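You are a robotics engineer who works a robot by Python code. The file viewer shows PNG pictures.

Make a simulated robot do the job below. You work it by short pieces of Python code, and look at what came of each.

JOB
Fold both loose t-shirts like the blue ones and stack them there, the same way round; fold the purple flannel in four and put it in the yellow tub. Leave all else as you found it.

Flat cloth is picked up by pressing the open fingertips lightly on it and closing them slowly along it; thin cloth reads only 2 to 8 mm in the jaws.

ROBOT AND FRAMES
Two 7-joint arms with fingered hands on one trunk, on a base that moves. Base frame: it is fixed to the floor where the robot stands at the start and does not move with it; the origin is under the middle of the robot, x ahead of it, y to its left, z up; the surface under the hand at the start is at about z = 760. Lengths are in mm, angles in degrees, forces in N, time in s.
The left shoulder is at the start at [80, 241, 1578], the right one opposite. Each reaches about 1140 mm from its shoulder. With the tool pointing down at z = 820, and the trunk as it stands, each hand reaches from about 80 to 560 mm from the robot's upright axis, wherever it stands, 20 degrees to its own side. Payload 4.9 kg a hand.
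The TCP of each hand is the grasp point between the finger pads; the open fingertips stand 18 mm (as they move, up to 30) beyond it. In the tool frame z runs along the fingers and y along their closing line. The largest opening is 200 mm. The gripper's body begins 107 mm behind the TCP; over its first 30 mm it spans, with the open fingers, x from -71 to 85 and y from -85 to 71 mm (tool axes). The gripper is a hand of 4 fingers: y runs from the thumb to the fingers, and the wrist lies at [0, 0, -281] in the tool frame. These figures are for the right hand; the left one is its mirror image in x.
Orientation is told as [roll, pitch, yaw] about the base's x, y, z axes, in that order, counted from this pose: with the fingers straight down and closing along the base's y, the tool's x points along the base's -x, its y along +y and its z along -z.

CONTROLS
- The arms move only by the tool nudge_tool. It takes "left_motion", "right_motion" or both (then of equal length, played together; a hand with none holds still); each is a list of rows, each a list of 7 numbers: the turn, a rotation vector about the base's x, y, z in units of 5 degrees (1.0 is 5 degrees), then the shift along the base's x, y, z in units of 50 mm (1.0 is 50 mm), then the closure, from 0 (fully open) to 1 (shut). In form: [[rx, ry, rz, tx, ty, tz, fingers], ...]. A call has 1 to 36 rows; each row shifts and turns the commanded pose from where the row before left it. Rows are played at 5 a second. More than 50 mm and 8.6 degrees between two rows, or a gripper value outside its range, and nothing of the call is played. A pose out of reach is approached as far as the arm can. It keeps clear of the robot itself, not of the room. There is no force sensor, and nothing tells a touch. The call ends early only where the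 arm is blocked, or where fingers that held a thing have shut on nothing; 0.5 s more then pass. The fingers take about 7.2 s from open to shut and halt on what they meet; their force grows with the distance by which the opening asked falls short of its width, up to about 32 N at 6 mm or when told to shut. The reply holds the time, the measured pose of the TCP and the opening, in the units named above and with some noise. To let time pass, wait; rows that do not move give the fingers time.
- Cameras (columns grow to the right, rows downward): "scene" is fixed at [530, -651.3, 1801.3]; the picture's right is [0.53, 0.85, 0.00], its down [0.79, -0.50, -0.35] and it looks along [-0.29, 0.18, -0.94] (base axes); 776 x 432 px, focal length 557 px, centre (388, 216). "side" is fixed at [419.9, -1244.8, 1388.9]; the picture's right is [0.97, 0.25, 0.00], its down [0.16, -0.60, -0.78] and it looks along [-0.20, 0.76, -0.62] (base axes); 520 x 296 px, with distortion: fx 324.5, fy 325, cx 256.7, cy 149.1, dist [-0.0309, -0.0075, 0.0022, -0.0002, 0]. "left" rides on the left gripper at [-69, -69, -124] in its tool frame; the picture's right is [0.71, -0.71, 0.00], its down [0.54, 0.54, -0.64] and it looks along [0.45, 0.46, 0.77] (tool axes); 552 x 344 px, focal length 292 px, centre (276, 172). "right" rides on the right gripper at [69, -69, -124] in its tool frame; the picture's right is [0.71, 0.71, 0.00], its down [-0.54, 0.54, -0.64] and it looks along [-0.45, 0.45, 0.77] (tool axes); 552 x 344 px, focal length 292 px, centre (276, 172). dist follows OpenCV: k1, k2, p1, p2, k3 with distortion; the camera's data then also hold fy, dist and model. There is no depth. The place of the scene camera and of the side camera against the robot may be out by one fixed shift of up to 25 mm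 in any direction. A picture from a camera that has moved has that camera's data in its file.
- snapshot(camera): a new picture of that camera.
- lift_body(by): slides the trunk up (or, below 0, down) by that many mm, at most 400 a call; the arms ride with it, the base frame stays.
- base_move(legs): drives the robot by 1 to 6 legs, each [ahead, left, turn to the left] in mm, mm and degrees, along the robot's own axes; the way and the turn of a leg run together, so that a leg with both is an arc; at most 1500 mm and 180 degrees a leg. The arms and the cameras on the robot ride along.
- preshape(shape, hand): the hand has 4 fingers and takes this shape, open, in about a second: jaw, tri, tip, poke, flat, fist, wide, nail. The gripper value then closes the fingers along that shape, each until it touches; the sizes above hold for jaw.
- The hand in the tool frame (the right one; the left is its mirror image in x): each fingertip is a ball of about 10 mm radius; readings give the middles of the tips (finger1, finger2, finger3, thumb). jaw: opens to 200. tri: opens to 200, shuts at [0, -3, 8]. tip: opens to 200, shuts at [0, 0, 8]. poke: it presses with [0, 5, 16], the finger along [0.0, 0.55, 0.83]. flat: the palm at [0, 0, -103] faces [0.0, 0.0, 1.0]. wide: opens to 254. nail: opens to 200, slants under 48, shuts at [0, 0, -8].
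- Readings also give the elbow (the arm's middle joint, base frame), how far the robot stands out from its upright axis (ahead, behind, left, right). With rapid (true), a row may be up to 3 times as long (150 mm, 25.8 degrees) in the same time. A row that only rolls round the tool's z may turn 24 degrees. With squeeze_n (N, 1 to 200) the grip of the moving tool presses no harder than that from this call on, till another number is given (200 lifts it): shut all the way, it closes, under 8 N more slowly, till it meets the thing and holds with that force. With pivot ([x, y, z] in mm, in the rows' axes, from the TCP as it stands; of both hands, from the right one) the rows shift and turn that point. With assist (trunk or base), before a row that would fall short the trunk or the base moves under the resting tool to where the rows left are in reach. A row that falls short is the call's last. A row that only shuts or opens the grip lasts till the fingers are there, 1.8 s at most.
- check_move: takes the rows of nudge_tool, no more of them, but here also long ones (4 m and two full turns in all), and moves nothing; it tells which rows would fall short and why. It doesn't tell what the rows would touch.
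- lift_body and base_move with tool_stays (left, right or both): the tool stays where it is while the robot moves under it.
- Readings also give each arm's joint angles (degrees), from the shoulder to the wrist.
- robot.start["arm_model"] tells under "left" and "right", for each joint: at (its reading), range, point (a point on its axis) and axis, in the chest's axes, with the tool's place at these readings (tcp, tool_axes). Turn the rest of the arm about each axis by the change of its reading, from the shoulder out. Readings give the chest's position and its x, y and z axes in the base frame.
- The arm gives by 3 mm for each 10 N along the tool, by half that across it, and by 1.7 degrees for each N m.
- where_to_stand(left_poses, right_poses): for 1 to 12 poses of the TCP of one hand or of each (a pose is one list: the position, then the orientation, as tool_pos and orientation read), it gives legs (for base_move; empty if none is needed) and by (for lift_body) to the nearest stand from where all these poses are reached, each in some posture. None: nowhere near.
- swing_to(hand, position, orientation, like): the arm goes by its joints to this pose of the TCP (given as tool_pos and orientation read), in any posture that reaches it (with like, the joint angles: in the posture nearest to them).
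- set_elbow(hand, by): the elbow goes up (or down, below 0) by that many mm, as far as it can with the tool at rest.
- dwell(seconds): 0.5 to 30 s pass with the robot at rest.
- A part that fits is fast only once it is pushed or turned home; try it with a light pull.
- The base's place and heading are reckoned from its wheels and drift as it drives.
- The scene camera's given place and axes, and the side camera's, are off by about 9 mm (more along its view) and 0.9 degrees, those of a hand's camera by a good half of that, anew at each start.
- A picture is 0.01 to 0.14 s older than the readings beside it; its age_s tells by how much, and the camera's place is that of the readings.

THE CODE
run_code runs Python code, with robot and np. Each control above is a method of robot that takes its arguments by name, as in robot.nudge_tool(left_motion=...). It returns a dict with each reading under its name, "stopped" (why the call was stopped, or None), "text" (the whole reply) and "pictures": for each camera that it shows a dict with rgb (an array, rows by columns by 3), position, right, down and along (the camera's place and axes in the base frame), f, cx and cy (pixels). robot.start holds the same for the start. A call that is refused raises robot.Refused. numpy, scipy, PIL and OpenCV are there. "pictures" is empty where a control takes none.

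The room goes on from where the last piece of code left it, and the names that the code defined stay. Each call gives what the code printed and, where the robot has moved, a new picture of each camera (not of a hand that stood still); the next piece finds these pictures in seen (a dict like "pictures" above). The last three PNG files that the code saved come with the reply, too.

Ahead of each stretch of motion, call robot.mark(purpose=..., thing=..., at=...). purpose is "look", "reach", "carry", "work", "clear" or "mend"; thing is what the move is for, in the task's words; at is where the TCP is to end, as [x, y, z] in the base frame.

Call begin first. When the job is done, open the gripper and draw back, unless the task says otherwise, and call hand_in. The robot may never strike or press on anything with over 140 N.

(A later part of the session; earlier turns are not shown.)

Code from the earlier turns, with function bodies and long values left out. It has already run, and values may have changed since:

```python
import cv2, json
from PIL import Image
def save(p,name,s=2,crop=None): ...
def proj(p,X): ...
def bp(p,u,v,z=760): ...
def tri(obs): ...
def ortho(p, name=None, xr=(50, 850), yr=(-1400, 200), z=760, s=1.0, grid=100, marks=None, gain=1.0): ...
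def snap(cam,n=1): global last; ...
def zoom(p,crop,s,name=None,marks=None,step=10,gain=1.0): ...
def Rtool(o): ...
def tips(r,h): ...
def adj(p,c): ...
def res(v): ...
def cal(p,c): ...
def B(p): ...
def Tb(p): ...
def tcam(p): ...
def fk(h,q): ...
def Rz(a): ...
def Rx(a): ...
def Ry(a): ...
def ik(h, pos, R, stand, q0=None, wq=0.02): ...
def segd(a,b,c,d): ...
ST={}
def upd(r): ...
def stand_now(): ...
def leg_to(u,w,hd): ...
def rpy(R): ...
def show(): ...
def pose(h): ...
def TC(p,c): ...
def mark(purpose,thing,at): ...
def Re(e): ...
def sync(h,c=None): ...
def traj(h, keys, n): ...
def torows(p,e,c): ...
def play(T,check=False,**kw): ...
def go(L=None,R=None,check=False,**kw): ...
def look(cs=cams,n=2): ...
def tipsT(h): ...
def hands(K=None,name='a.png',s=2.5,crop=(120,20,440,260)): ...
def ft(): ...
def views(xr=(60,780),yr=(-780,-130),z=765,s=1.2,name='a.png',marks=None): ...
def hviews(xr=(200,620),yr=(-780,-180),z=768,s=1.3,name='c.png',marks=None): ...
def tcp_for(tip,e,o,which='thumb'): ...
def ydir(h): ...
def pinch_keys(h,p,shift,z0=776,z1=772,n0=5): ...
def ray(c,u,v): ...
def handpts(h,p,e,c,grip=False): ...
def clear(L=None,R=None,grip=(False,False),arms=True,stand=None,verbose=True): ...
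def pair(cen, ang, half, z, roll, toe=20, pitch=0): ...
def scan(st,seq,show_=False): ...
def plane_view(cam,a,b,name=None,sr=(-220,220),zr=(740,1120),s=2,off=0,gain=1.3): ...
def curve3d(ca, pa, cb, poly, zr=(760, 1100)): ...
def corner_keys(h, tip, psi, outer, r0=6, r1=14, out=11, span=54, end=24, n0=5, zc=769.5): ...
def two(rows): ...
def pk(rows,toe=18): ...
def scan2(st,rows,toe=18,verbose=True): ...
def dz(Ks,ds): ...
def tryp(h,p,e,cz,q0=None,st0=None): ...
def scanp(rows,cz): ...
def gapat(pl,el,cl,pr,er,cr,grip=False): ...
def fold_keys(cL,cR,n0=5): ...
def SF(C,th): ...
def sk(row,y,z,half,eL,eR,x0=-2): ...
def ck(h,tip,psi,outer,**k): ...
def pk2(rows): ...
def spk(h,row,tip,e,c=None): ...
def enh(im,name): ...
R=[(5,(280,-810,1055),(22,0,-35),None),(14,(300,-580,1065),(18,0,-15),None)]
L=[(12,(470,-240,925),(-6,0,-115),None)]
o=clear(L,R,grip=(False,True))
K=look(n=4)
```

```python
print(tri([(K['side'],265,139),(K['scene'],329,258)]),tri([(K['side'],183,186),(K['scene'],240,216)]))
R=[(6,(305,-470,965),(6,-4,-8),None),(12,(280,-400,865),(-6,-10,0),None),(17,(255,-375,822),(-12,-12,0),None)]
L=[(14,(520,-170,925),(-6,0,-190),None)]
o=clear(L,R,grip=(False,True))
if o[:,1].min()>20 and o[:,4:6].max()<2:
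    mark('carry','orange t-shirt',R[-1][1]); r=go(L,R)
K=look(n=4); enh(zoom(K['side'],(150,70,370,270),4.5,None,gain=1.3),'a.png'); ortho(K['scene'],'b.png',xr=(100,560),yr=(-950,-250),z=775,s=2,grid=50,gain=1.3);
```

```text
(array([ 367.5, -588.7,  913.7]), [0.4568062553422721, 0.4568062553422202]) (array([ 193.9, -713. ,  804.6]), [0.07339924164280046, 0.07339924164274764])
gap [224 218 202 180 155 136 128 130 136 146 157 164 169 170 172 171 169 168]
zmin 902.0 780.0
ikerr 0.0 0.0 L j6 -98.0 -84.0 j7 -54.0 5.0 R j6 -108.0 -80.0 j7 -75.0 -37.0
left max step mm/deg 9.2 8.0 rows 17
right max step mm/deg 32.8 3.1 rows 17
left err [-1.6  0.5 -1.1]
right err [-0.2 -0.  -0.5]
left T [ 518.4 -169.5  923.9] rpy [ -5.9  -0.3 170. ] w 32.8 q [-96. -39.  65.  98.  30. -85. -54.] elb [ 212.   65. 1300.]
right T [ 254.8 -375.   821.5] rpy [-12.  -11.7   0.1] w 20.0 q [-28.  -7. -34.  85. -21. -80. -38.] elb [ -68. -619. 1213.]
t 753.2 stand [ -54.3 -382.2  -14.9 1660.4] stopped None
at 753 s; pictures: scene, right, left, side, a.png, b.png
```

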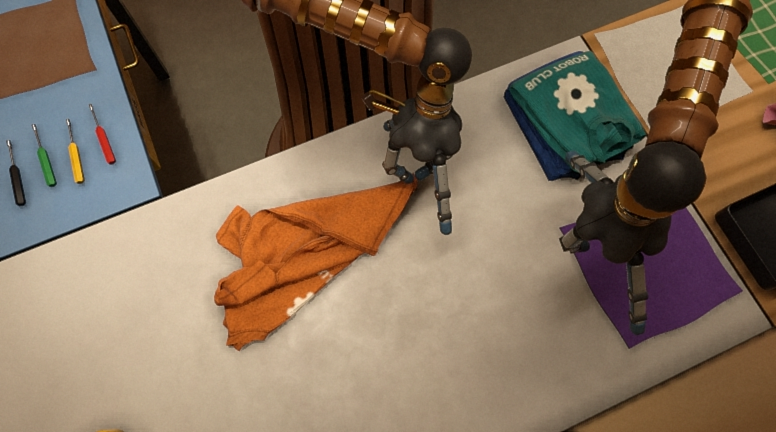

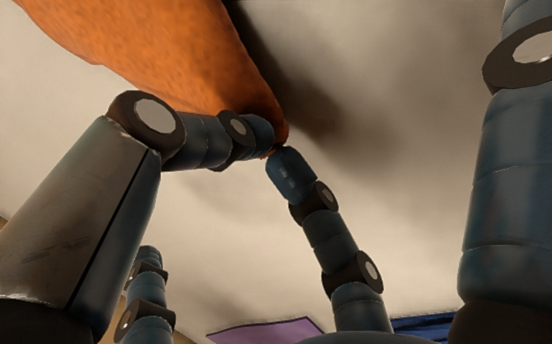

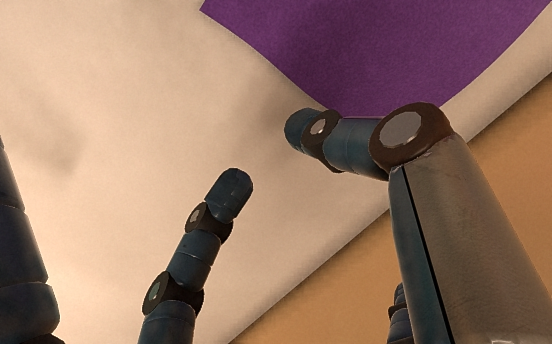

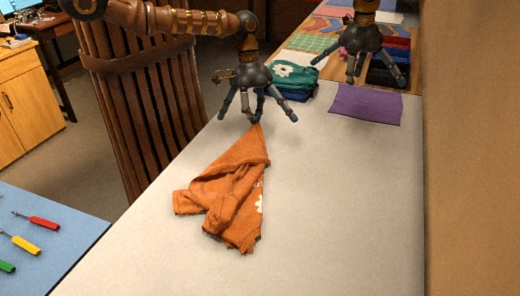

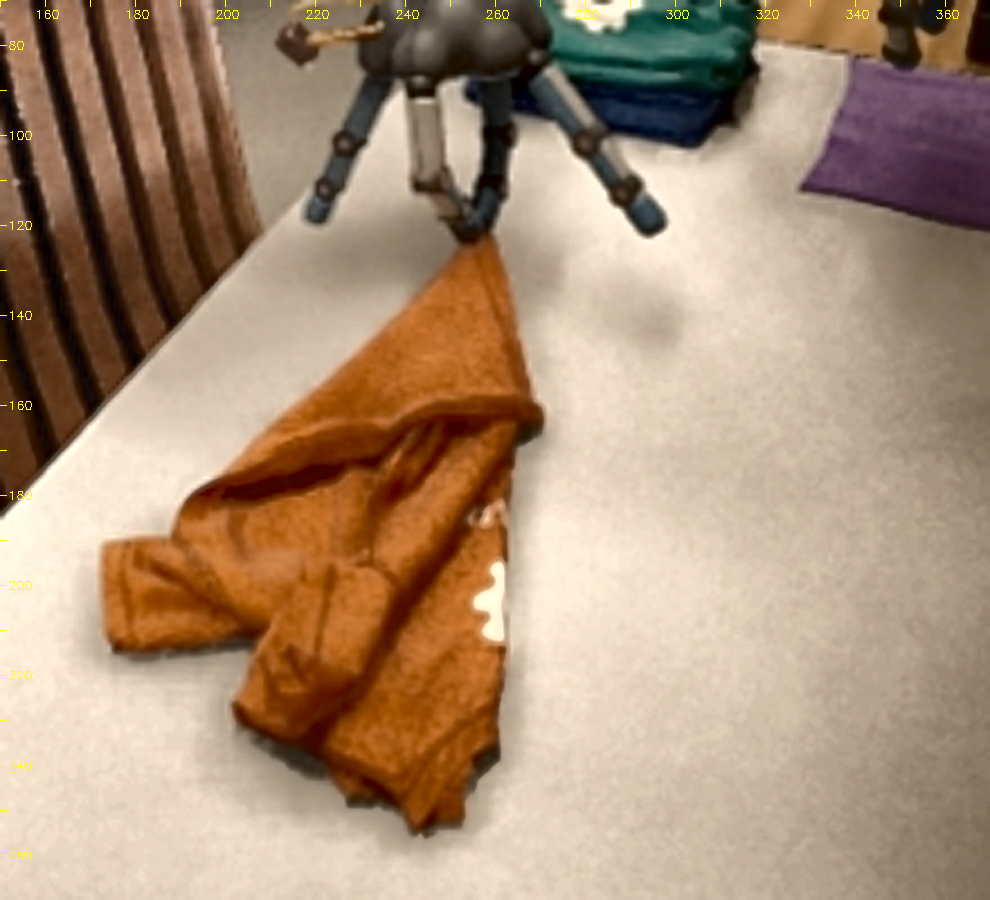

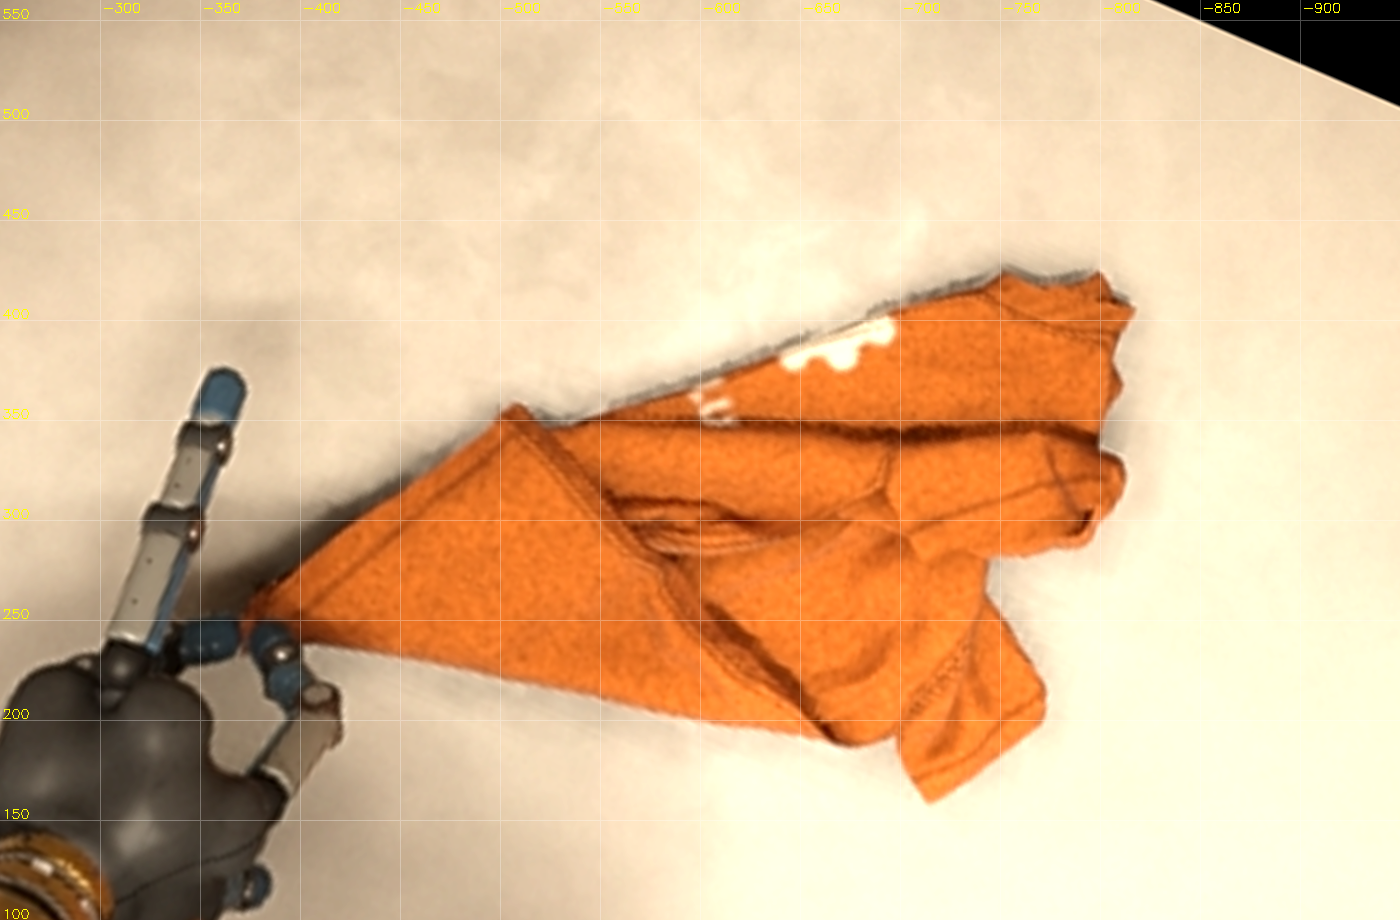

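```python
zoom(K['scene'],(330,215,410,285),12,'a.png',gain=1.3,step=5); zoom(K['side'],(230,135,290,185),14,'b.png',gain=1.3,step=5)
print(tri([(K['side'],270.5,164),(K['scene'],376,254)]),tri([(K['side'],267,157),(K['scene'],378,247)]))
R=[(3,None,None,0.83),(7,(235,-385,880),(-6,-6,2),0.83),(20,(130,-720,935),(6,0,10),0.83)]
L=[(6,None,None,None),(14,(470,-320,915),(4,0,-232),None),(23,(385,-500,860),(24,0,-268),0.82)]
o=clear(L,R); print(o[:,6].round(),o[:,7].round())
```

```text
(array([ 353.2, -503.1,  761.2]), [0.18919699431602177, 0.1891969943160285]) (array([ 342.8, -496. ,  777.6]), [3.261833555502115, 3.261833555502065])
gap [167 167 167 167 166 167 170 169 166 164 164 169 177 190 207 222 233 225 207 185 162 143 131 127]
zmin 829.0 791.0
ikerr 5.6 0.0 L j6 -100.0 -79.0 j7 -156.0 -54.0 R j6 -88.0 -80.0 j7 -107.0 -36.0
[ -85.  -85.  -85.  -85.  -85.  -85.  -85.  -84.  -84.  -83.  -81.  -80.  -79.  -80.  -82.  -85.  -88.  -93.  -97. -100. -100. -100.  -99.  -99.] [ -54.  -54.  -54.  -54.  -54.  -54.  -54.  -55.  -57.  -60.  -64.  -68.  -73.  -79.  -86.  -93. -102. -115. -131. -146. -151. -154. -156. -156.]
at 753 s; pictures: a.png, b.png
```

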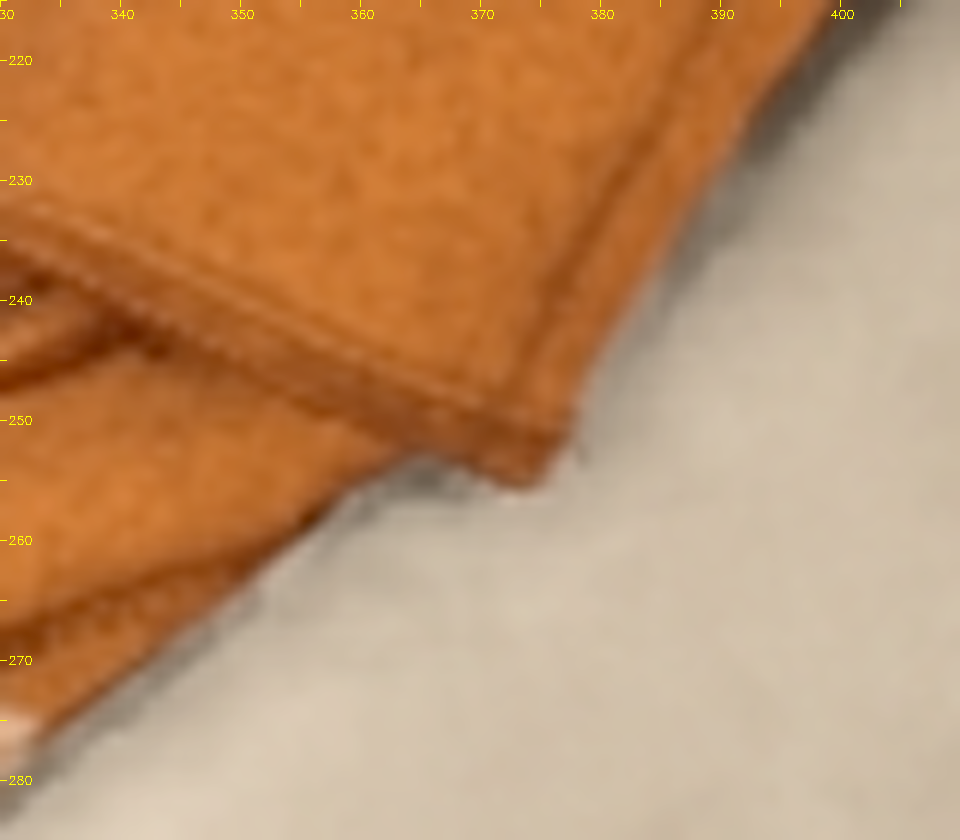

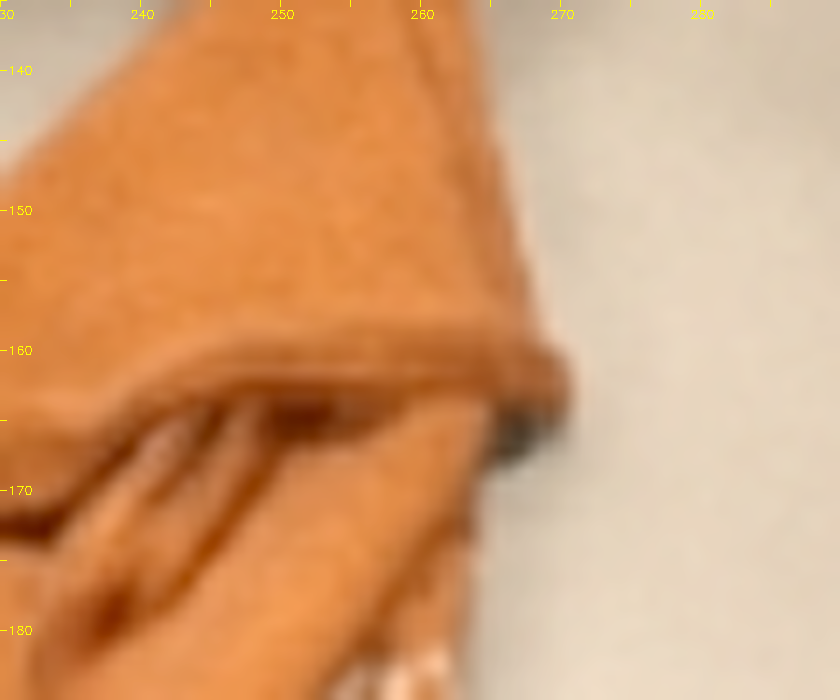

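```python
L=[(6,None,None,None),(14,(470,-320,915),(4,0,-228),None),(23,(372,-500,845),(16,0,-262),0.84),(28,(345,-503,782),(22,0,-262),0.84)]
o=clear(L,R); print(o[:,6].round(),o[:,7].round()); go(L,R,check=True);
```

```text
gap [167 167 167 167 166 167 170 169 166 165 165 170 178 190 205 220 229 233 219 198 174 152 138 131 129 131 135 139 141]
zmin 753.0 791.0
ikerr 0.0 0.0 L j6 -95.0 -79.0 j7 -149.0 -54.0 R j6 -88.0 -80.0 j7 -107.0 -36.0
[-85. -85. -85. -85. -85. -85. -85. -84. -84. -83. -82. -81. -80. -79. -81. -84. -86. -89. -92. -95. -95. -94. -94. -93. -92. -90. -88. -87. -86.] [ -54.  -54.  -54.  -54.  -54.  -54.  -54.  -55.  -57.  -60.  -63.  -67.  -71.  -75.  -81.  -88.  -95. -104. -113. -128. -135. -139. -142. -143. -144. -145. -147. -148.
 -149.]
left max step mm/deg 29.9 6.5 rows 28
right max step mm/deg 39.3 3.0 rows 28
every row is in reach
left fingertips at the last pose, as now bent (base frame): [[277.0, -404.0, 794.0], [246.0, -550.0, 784.0], [279.0, -696.0, 793.0], [294.0, -550.0, 764.0]]
right fingertips at the last pose, as now bent (base frame): [[-97.0, -741.0, 935.0], [33.0, -727.0, 933.0], [161.0, -732.0, 934.0], [32.0, -749.0, 929.0]]
at 753 s; pictures: scene, side
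```

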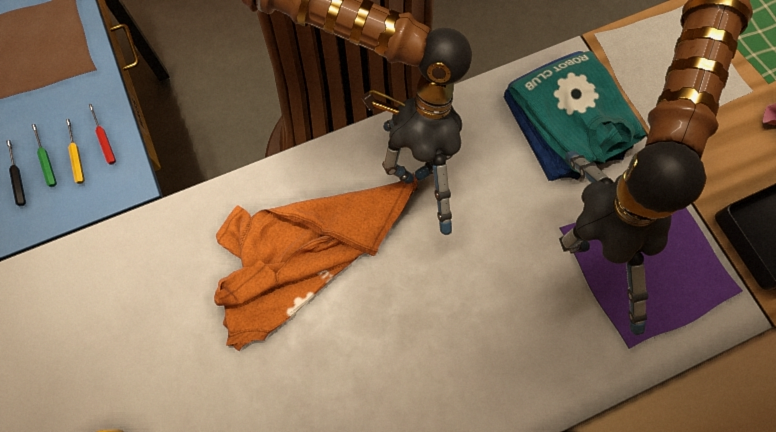

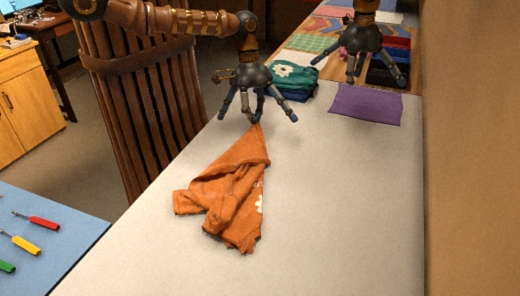

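```python
L=[(6,None,None,None),(14,(470,-320,915),(4,2,-228),None),(24,(365,-500,830),(16,6,-262),0.84)]
mark('reach','orange t-shirt',L[-1][1]); r=go(L,R)
K=look(n=3); enh(zoom(K['left'],(120,0,440,260),4,None,gain=1.3),'a.png'); zoom(K['side'],(200,100,340,220),7,'b.png',gain=1.3);
```

```text
left max step mm/deg 30.0 6.5 rows 24
right max step mm/deg 39.3 3.0 rows 24
left err [-1.1 -0.8 -0.3]
right err [-0.5 -1.4 -0.5]
left T [ 363.9 -500.8  829.7] rpy [15.9  5.9 98.1] w 32.8 q [ -84.    6.   66.   77.   10.  -87. -140.] elb [ 111. -237. 1217.]
right T [ 129.5 -721.4  934.5] rpy [ 6.1  0.1 10. ] w 34.4 q [ -21.  -36.   19.  122.   17.  -89. -110.] elb [-268. -674. 1274.]
t 759.7 stand [ -54.3 -382.2  -14.9 1659.7] stopped None
at 760 s; pictures: scene, right, left, side, a.png, b.png
```

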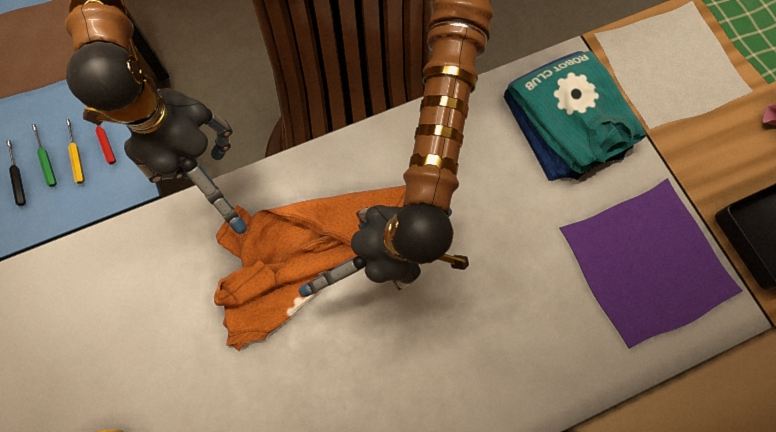

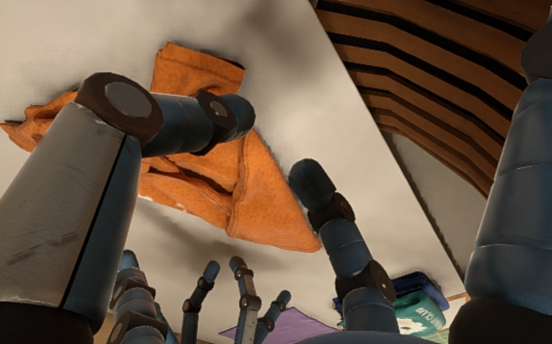

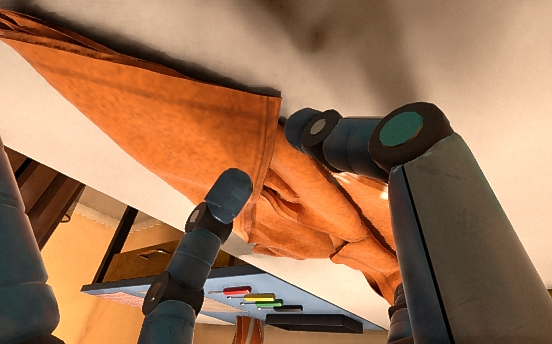

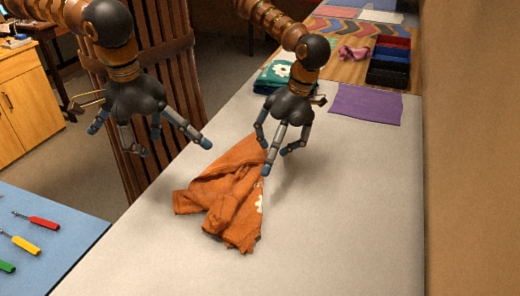

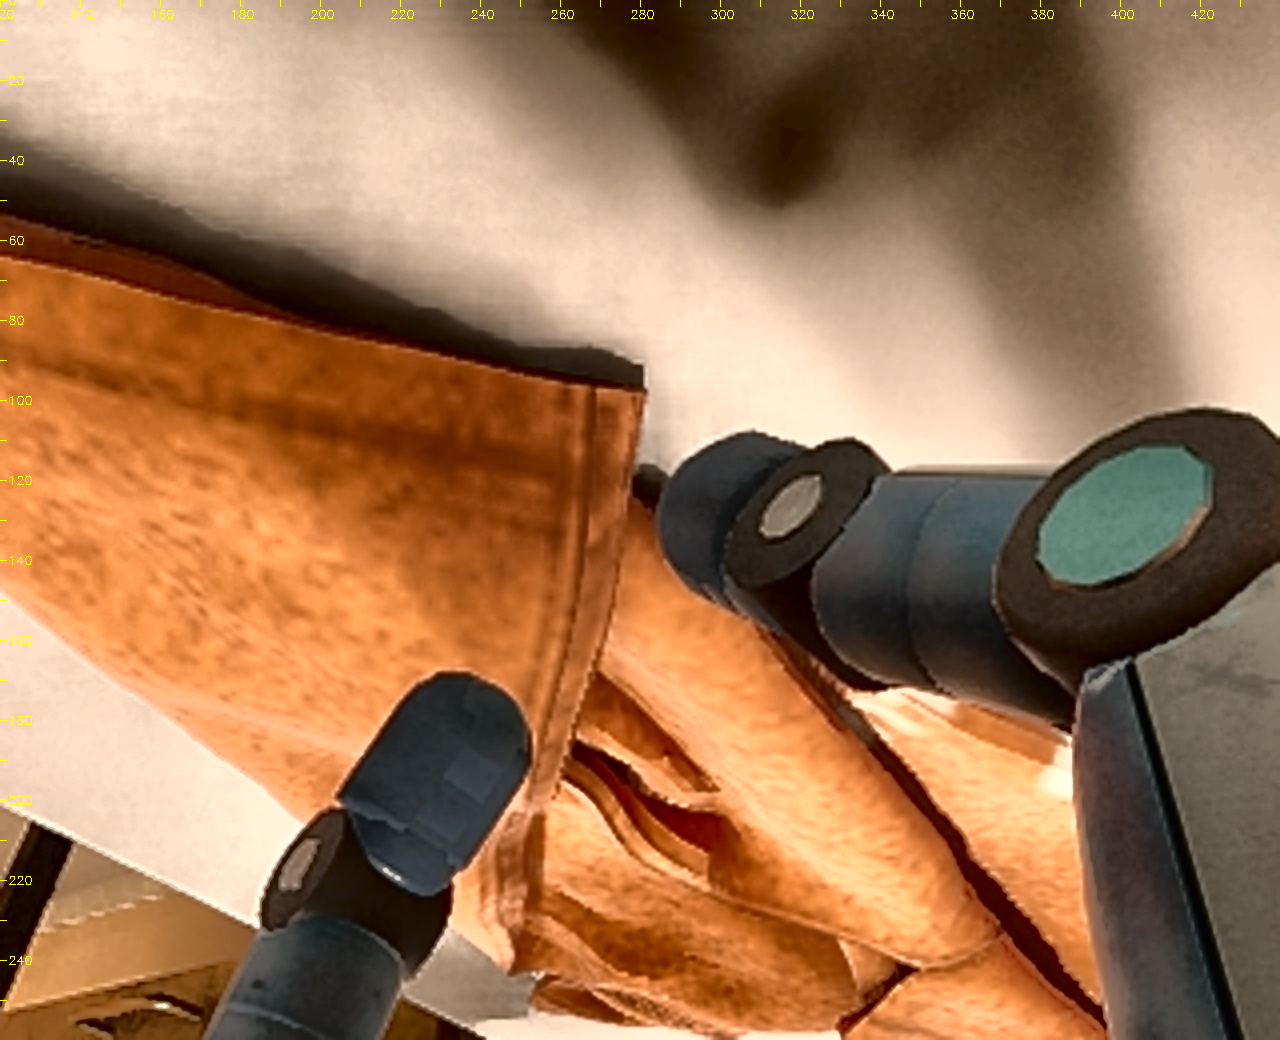

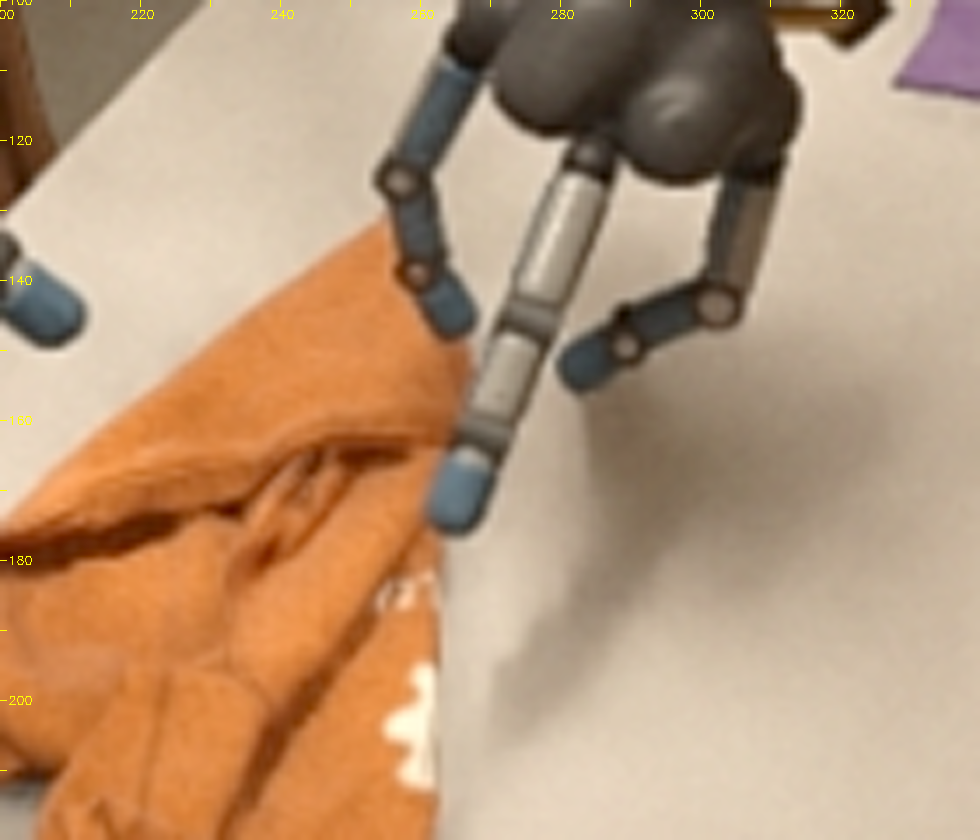

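```python
for z_ in (763,768,775): print(z_,bp(K['left'],281,97,z_).round(),bp(K['left'],250,94,z_).round(),bp(K['left'],278,125,z_).round(),bp(K['left'],190,78,z_).round())
print(bp(K['left'],281,91,761).round())
print(tri([(K['left'],281,97),(K['right'],227,233)]))
zoom(K['right'],(180,170,300,270),8,'a.png',gain=1.3);
```

```text
763 [ 359. -507.  763.] [ 343. -493.  763.] [ 341. -527.  763.] [ 317. -462.  763.]
768 [ 363. -504.  768.] [ 347. -491.  768.] [ 345. -523.  768.] [ 322. -460.  768.]
775 [ 367. -499.  775.] [ 352. -487.  775.] [ 350. -518.  775.] [ 328. -458.  775.]
[ 361. -504.  761.]
(array([ 360.1, -505. ,  764.9]), [0.7786029485027713, 0.7786029485027741])
at 760 s; pictures: a.png
```

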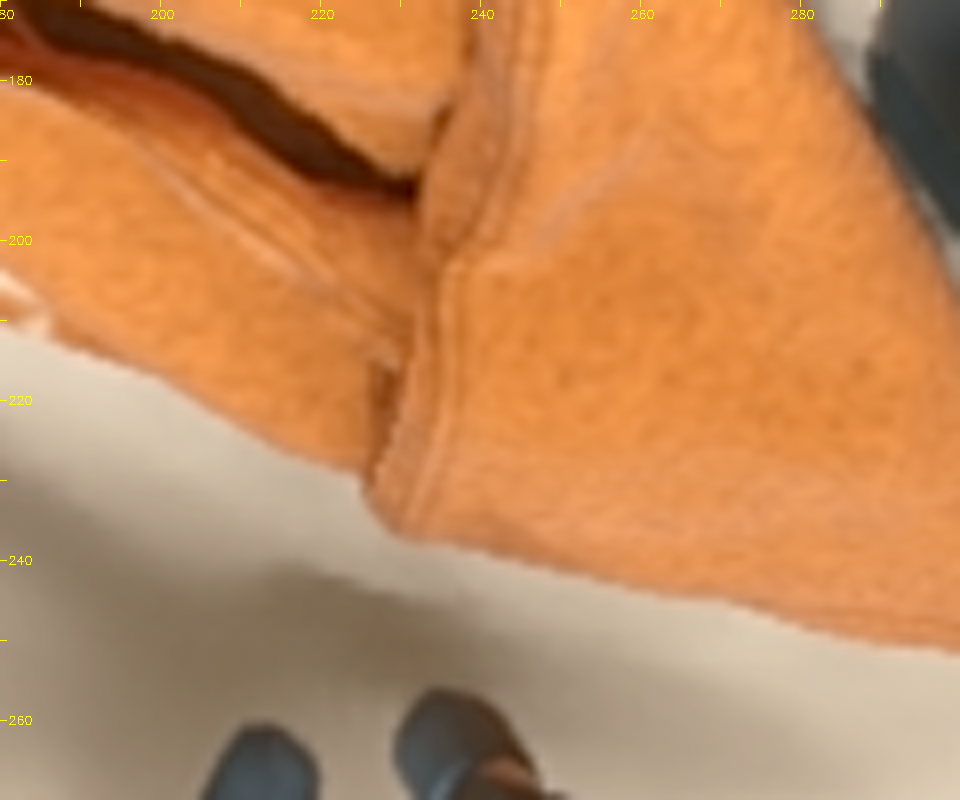

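```python
L=corner_keys('left',(361,-502.5),-265,'thumb',r0=15,r1=24,out=11,span=49,end=19,n0=5)
L=[(k[0],k[1],None if k[2] is None else (k[2][0],5,k[2][2]),k[3]) for k in L]
print(L); o=clear(L,None)
mark('reach','orange t-shirt',L[-2][1]); r=go(L,None,squeeze_n=9)
K=look(['left','right'],n=2); enh(zoom(K['left'],(120,20,440,260),4,None,gain=1.5),'a.png')
```

```text
[(5, array([ 350.4, -503.4,  784.1]), (15, 5, -265), 0.855), (9, array([ 343.1, -504.1,  780.4]), (17.7, 5, -265), 0.9275), (13, array([ 335.3, -504.7,  779.3]), (24, 5, -265), 1.0), (17, None, None, 1.0)]
gap [128 127 126 126 127 127 127 127 127 127 127 128 128 129 129 129 129 129]
zmin 755.0 912.0
ikerr 0.0 0.0 L j6 -87.0 -81.0 j7 -151.0 -139.0 R j6 -89.0 -89.0 j7 -110.0 -110.0
left max step mm/deg 13.8 2.1 rows 17
left err [-1.8 -0.   1.2]
left T [ 333.5 -504.8  780.5] rpy [24.   4.2 94.8] w 18.8 q [ -72.   15.   66.   61.    2.  -86. -152.] elb [ 127. -299. 1232.]
right T [ 129.4 -721.4  934.5] rpy [ 6.1  0.1 10. ] w 34.4 q [ -21.  -36.   19.  122.   17.  -89. -110.] elb [-268. -674. 1275.]
t 763.5 stand [ -54.3 -382.2  -14.9 1660. ] stopped None
at 764 s; pictures: scene, left, side, a.png
```

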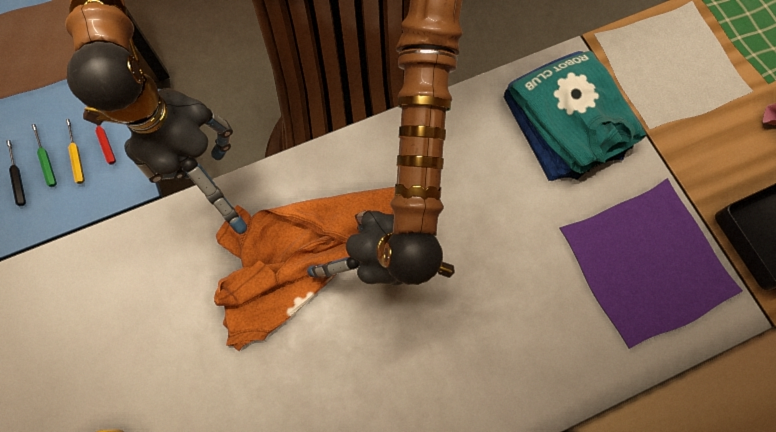

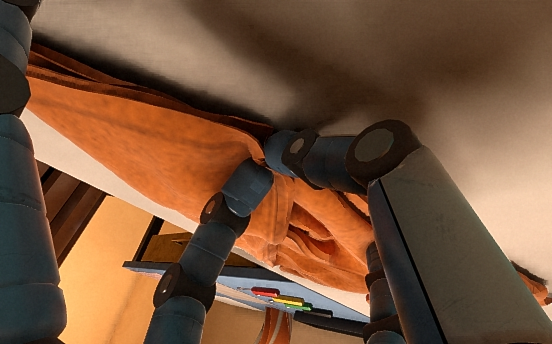

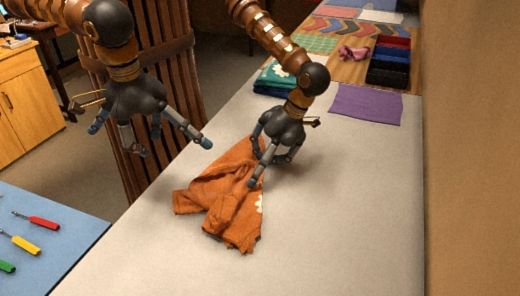

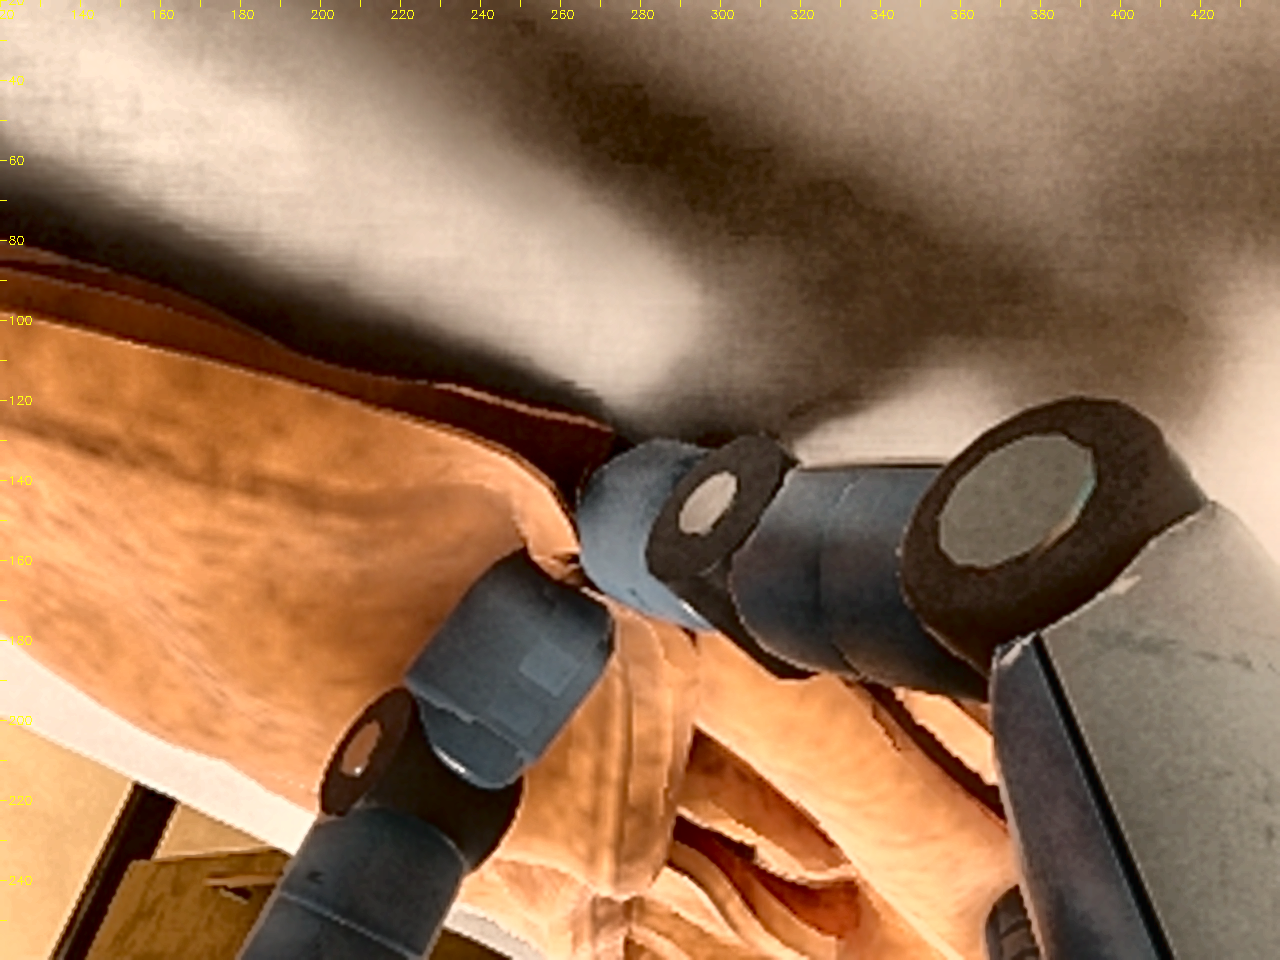

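```python
L=[(4,(338,-495,830),(20,3,-262),None),(15,(310,-380,1000),(0,0,-195),None)]
o=clear(L,None,grip=(True,False))
if o[:,1].min()>20 and o[:,4:6].max()<2:
    mark('carry','orange t-shirt',(310,-380,1140)); r=go(L,None)
    if ST['left_width']>8:
        upd(robot.lift_body(by=140)); sync('left'); sync('right'); show()
K=look(n=3); enh(zoom(K['side'],(150,20,370,270),4,None,gain=1.3),'a.png'); enh(zoom(K['right'],(0,0,552,344),2.5,None,gain=1.3),'b.png')
```

```text
gap [136 134 128 123 119 121 129 143 161 183 209 229 238 245 251 253]
zmin 752.0 912.0
ikerr 0.0 0.0 L j6 -102.0 -86.0 j7 -152.0 -44.0 R j6 -89.0 -89.0 j7 -110.0 -110.0
left max step mm/deg 25.5 9.2 rows 15
Traceback (most recent call last):
  File "code256", line 4, in <module>
    mark('carry','orange t-shirt',(310,-380,1140)); r=go(L,None)
                                                      ~~^^^^^^^^
  File "code9", line 50, in go
    return play({h:traj(h,k,n) for h,k in K.items()},check,**kw)
  File "code9", line 40, in play
    r=upd(robot.nudge_tool(**a,**kw))
          ~~~~~~~~~~~~~~~~^^^^^^^^^^
Refused: row 9 steps farther than a row can; nothing moved
at 764 s; pictures: scene, side
```

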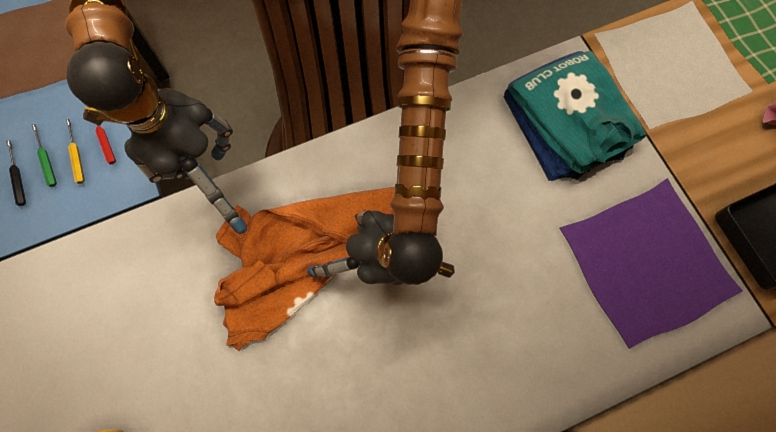

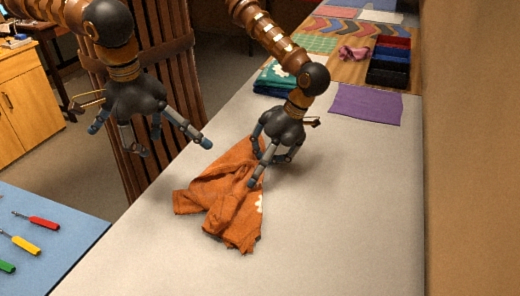

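```python
L=[(4,(338,-495,830),(20,3,-258),None),(17,(310,-380,1000),(0,0,-195),None)]
mark('carry','orange t-shirt',(310,-380,1140)); r=go(L,None)
if ST['left_width']>8:
    upd(robot.lift_body(by=140)); sync('left'); sync('right'); show()
K=look(n=3); enh(zoom(K['side'],(150,20,370,270),4,None,gain=1.3),'a.png'); enh(zoom(K['right'],(0,0,552,344),2.5,None,gain=1.3),'b.png')
```

```text
left max step mm/deg 21.4 7.1 rows 17
left err [-1.9 -0.3 -0.5]
left T [ 308.1 -380.3  999.5] rpy [  0.1  -0.3 165.1] w 18.8 q [ -76.  -24.   34.  122.   13. -102.  -43.] elb [ 109.  -24. 1236.]
right T [ 129.6 -720.8  934.7] rpy [ 6.1  0.1 10. ] w 34.4 q [ -21.  -36.   19.  121.   17.  -89. -110.] elb [-267. -674. 1274.]
t 767.3 stand [ -54.3 -382.2  -14.9 1660.1] stopped None
left T [ 308.9 -380.2 1139. ] rpy [  0.   -0.4 165. ] w 18.8 q [ -77.  -24.   34.  122.   14. -102.  -42.] elb [ 112.  -23. 1376.]
right T [ 129.6 -720.2 1074.6] rpy [ 6.1  0.1 10. ] w 34.4 q [ -21.  -36.   19.  122.   17.  -89. -110.] elb [-268. -674. 1414.]
t 769.9 stand [ -54.3 -382.2  -14.9 1799.5] stopped None
at 772 s; pictures: scene, right, left, side, a.png, b.png
```

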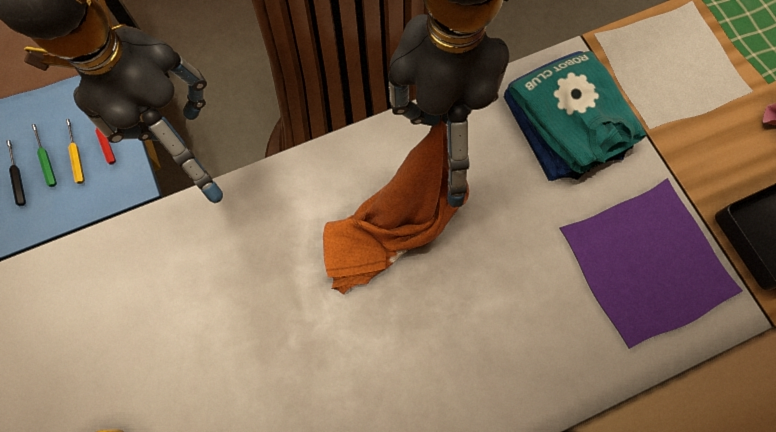

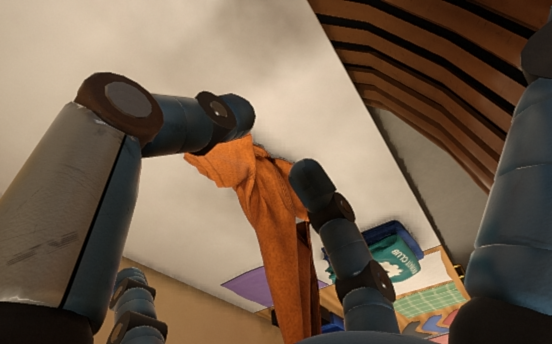

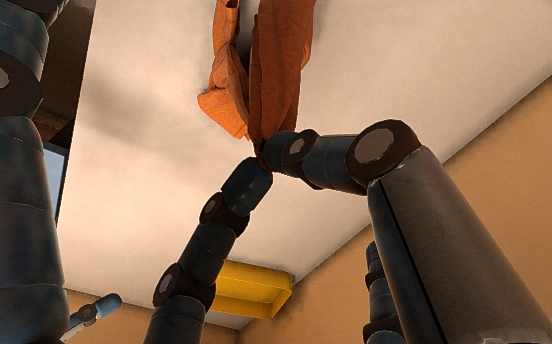

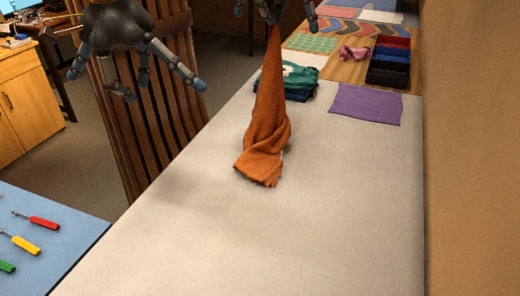

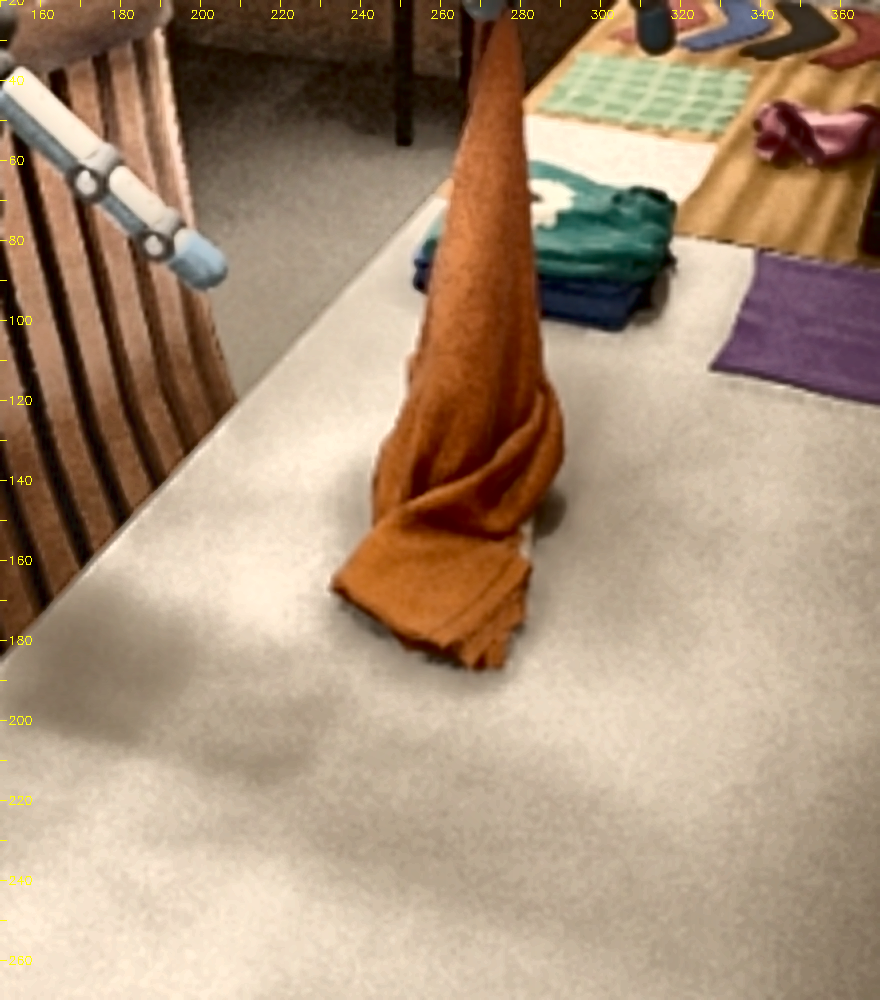

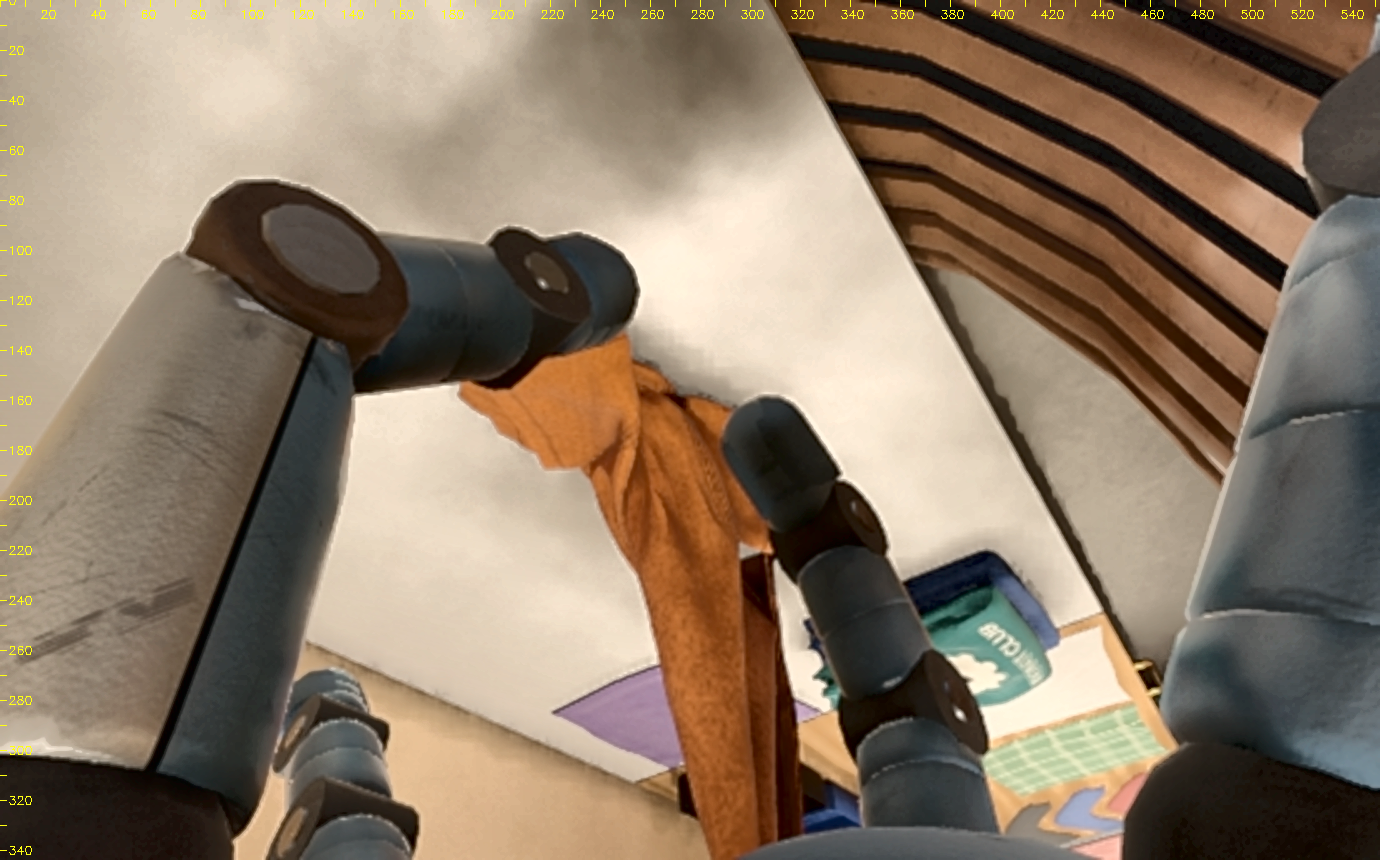

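```python
K=look(n=5)
enh(zoom(K['right'],(220,120,350,344),5,None,gain=1.8),'a.png'); enh(zoom(K['left'],(170,0,340,180),6,None,gain=1.8),'b.png'); enh(zoom(K['scene'],(310,110,490,305),5.5,None,gain=1.6),'c.png')
c=K['right']
for px in [(305,222),(308,219),(295,165),(297,222)]:
    d=ray(c,*px); print(px,[(c['position']+d*(u-c['position'][0])/d[0]).round() for u in (240,270,300)])
```

```text
(305, 222) [array([ 240., -451.,  911.]), array([ 270., -385.,  859.]), array([ 300., -319.,  808.])]
(308, 219) [array([ 240., -436.,  897.]), array([ 270., -368.,  843.]), array([ 300., -300.,  789.])]
(295, 165) [array([ 240., -449.,  773.]), array([ 270., -383.,  696.]), array([ 300., -316.,  619.])]
(297, 222) [array([ 240., -479.,  927.]), array([ 270., -419.,  878.]), array([ 300., -358.,  830.])]
at 772 s; pictures: a.png, b.png, c.png
```

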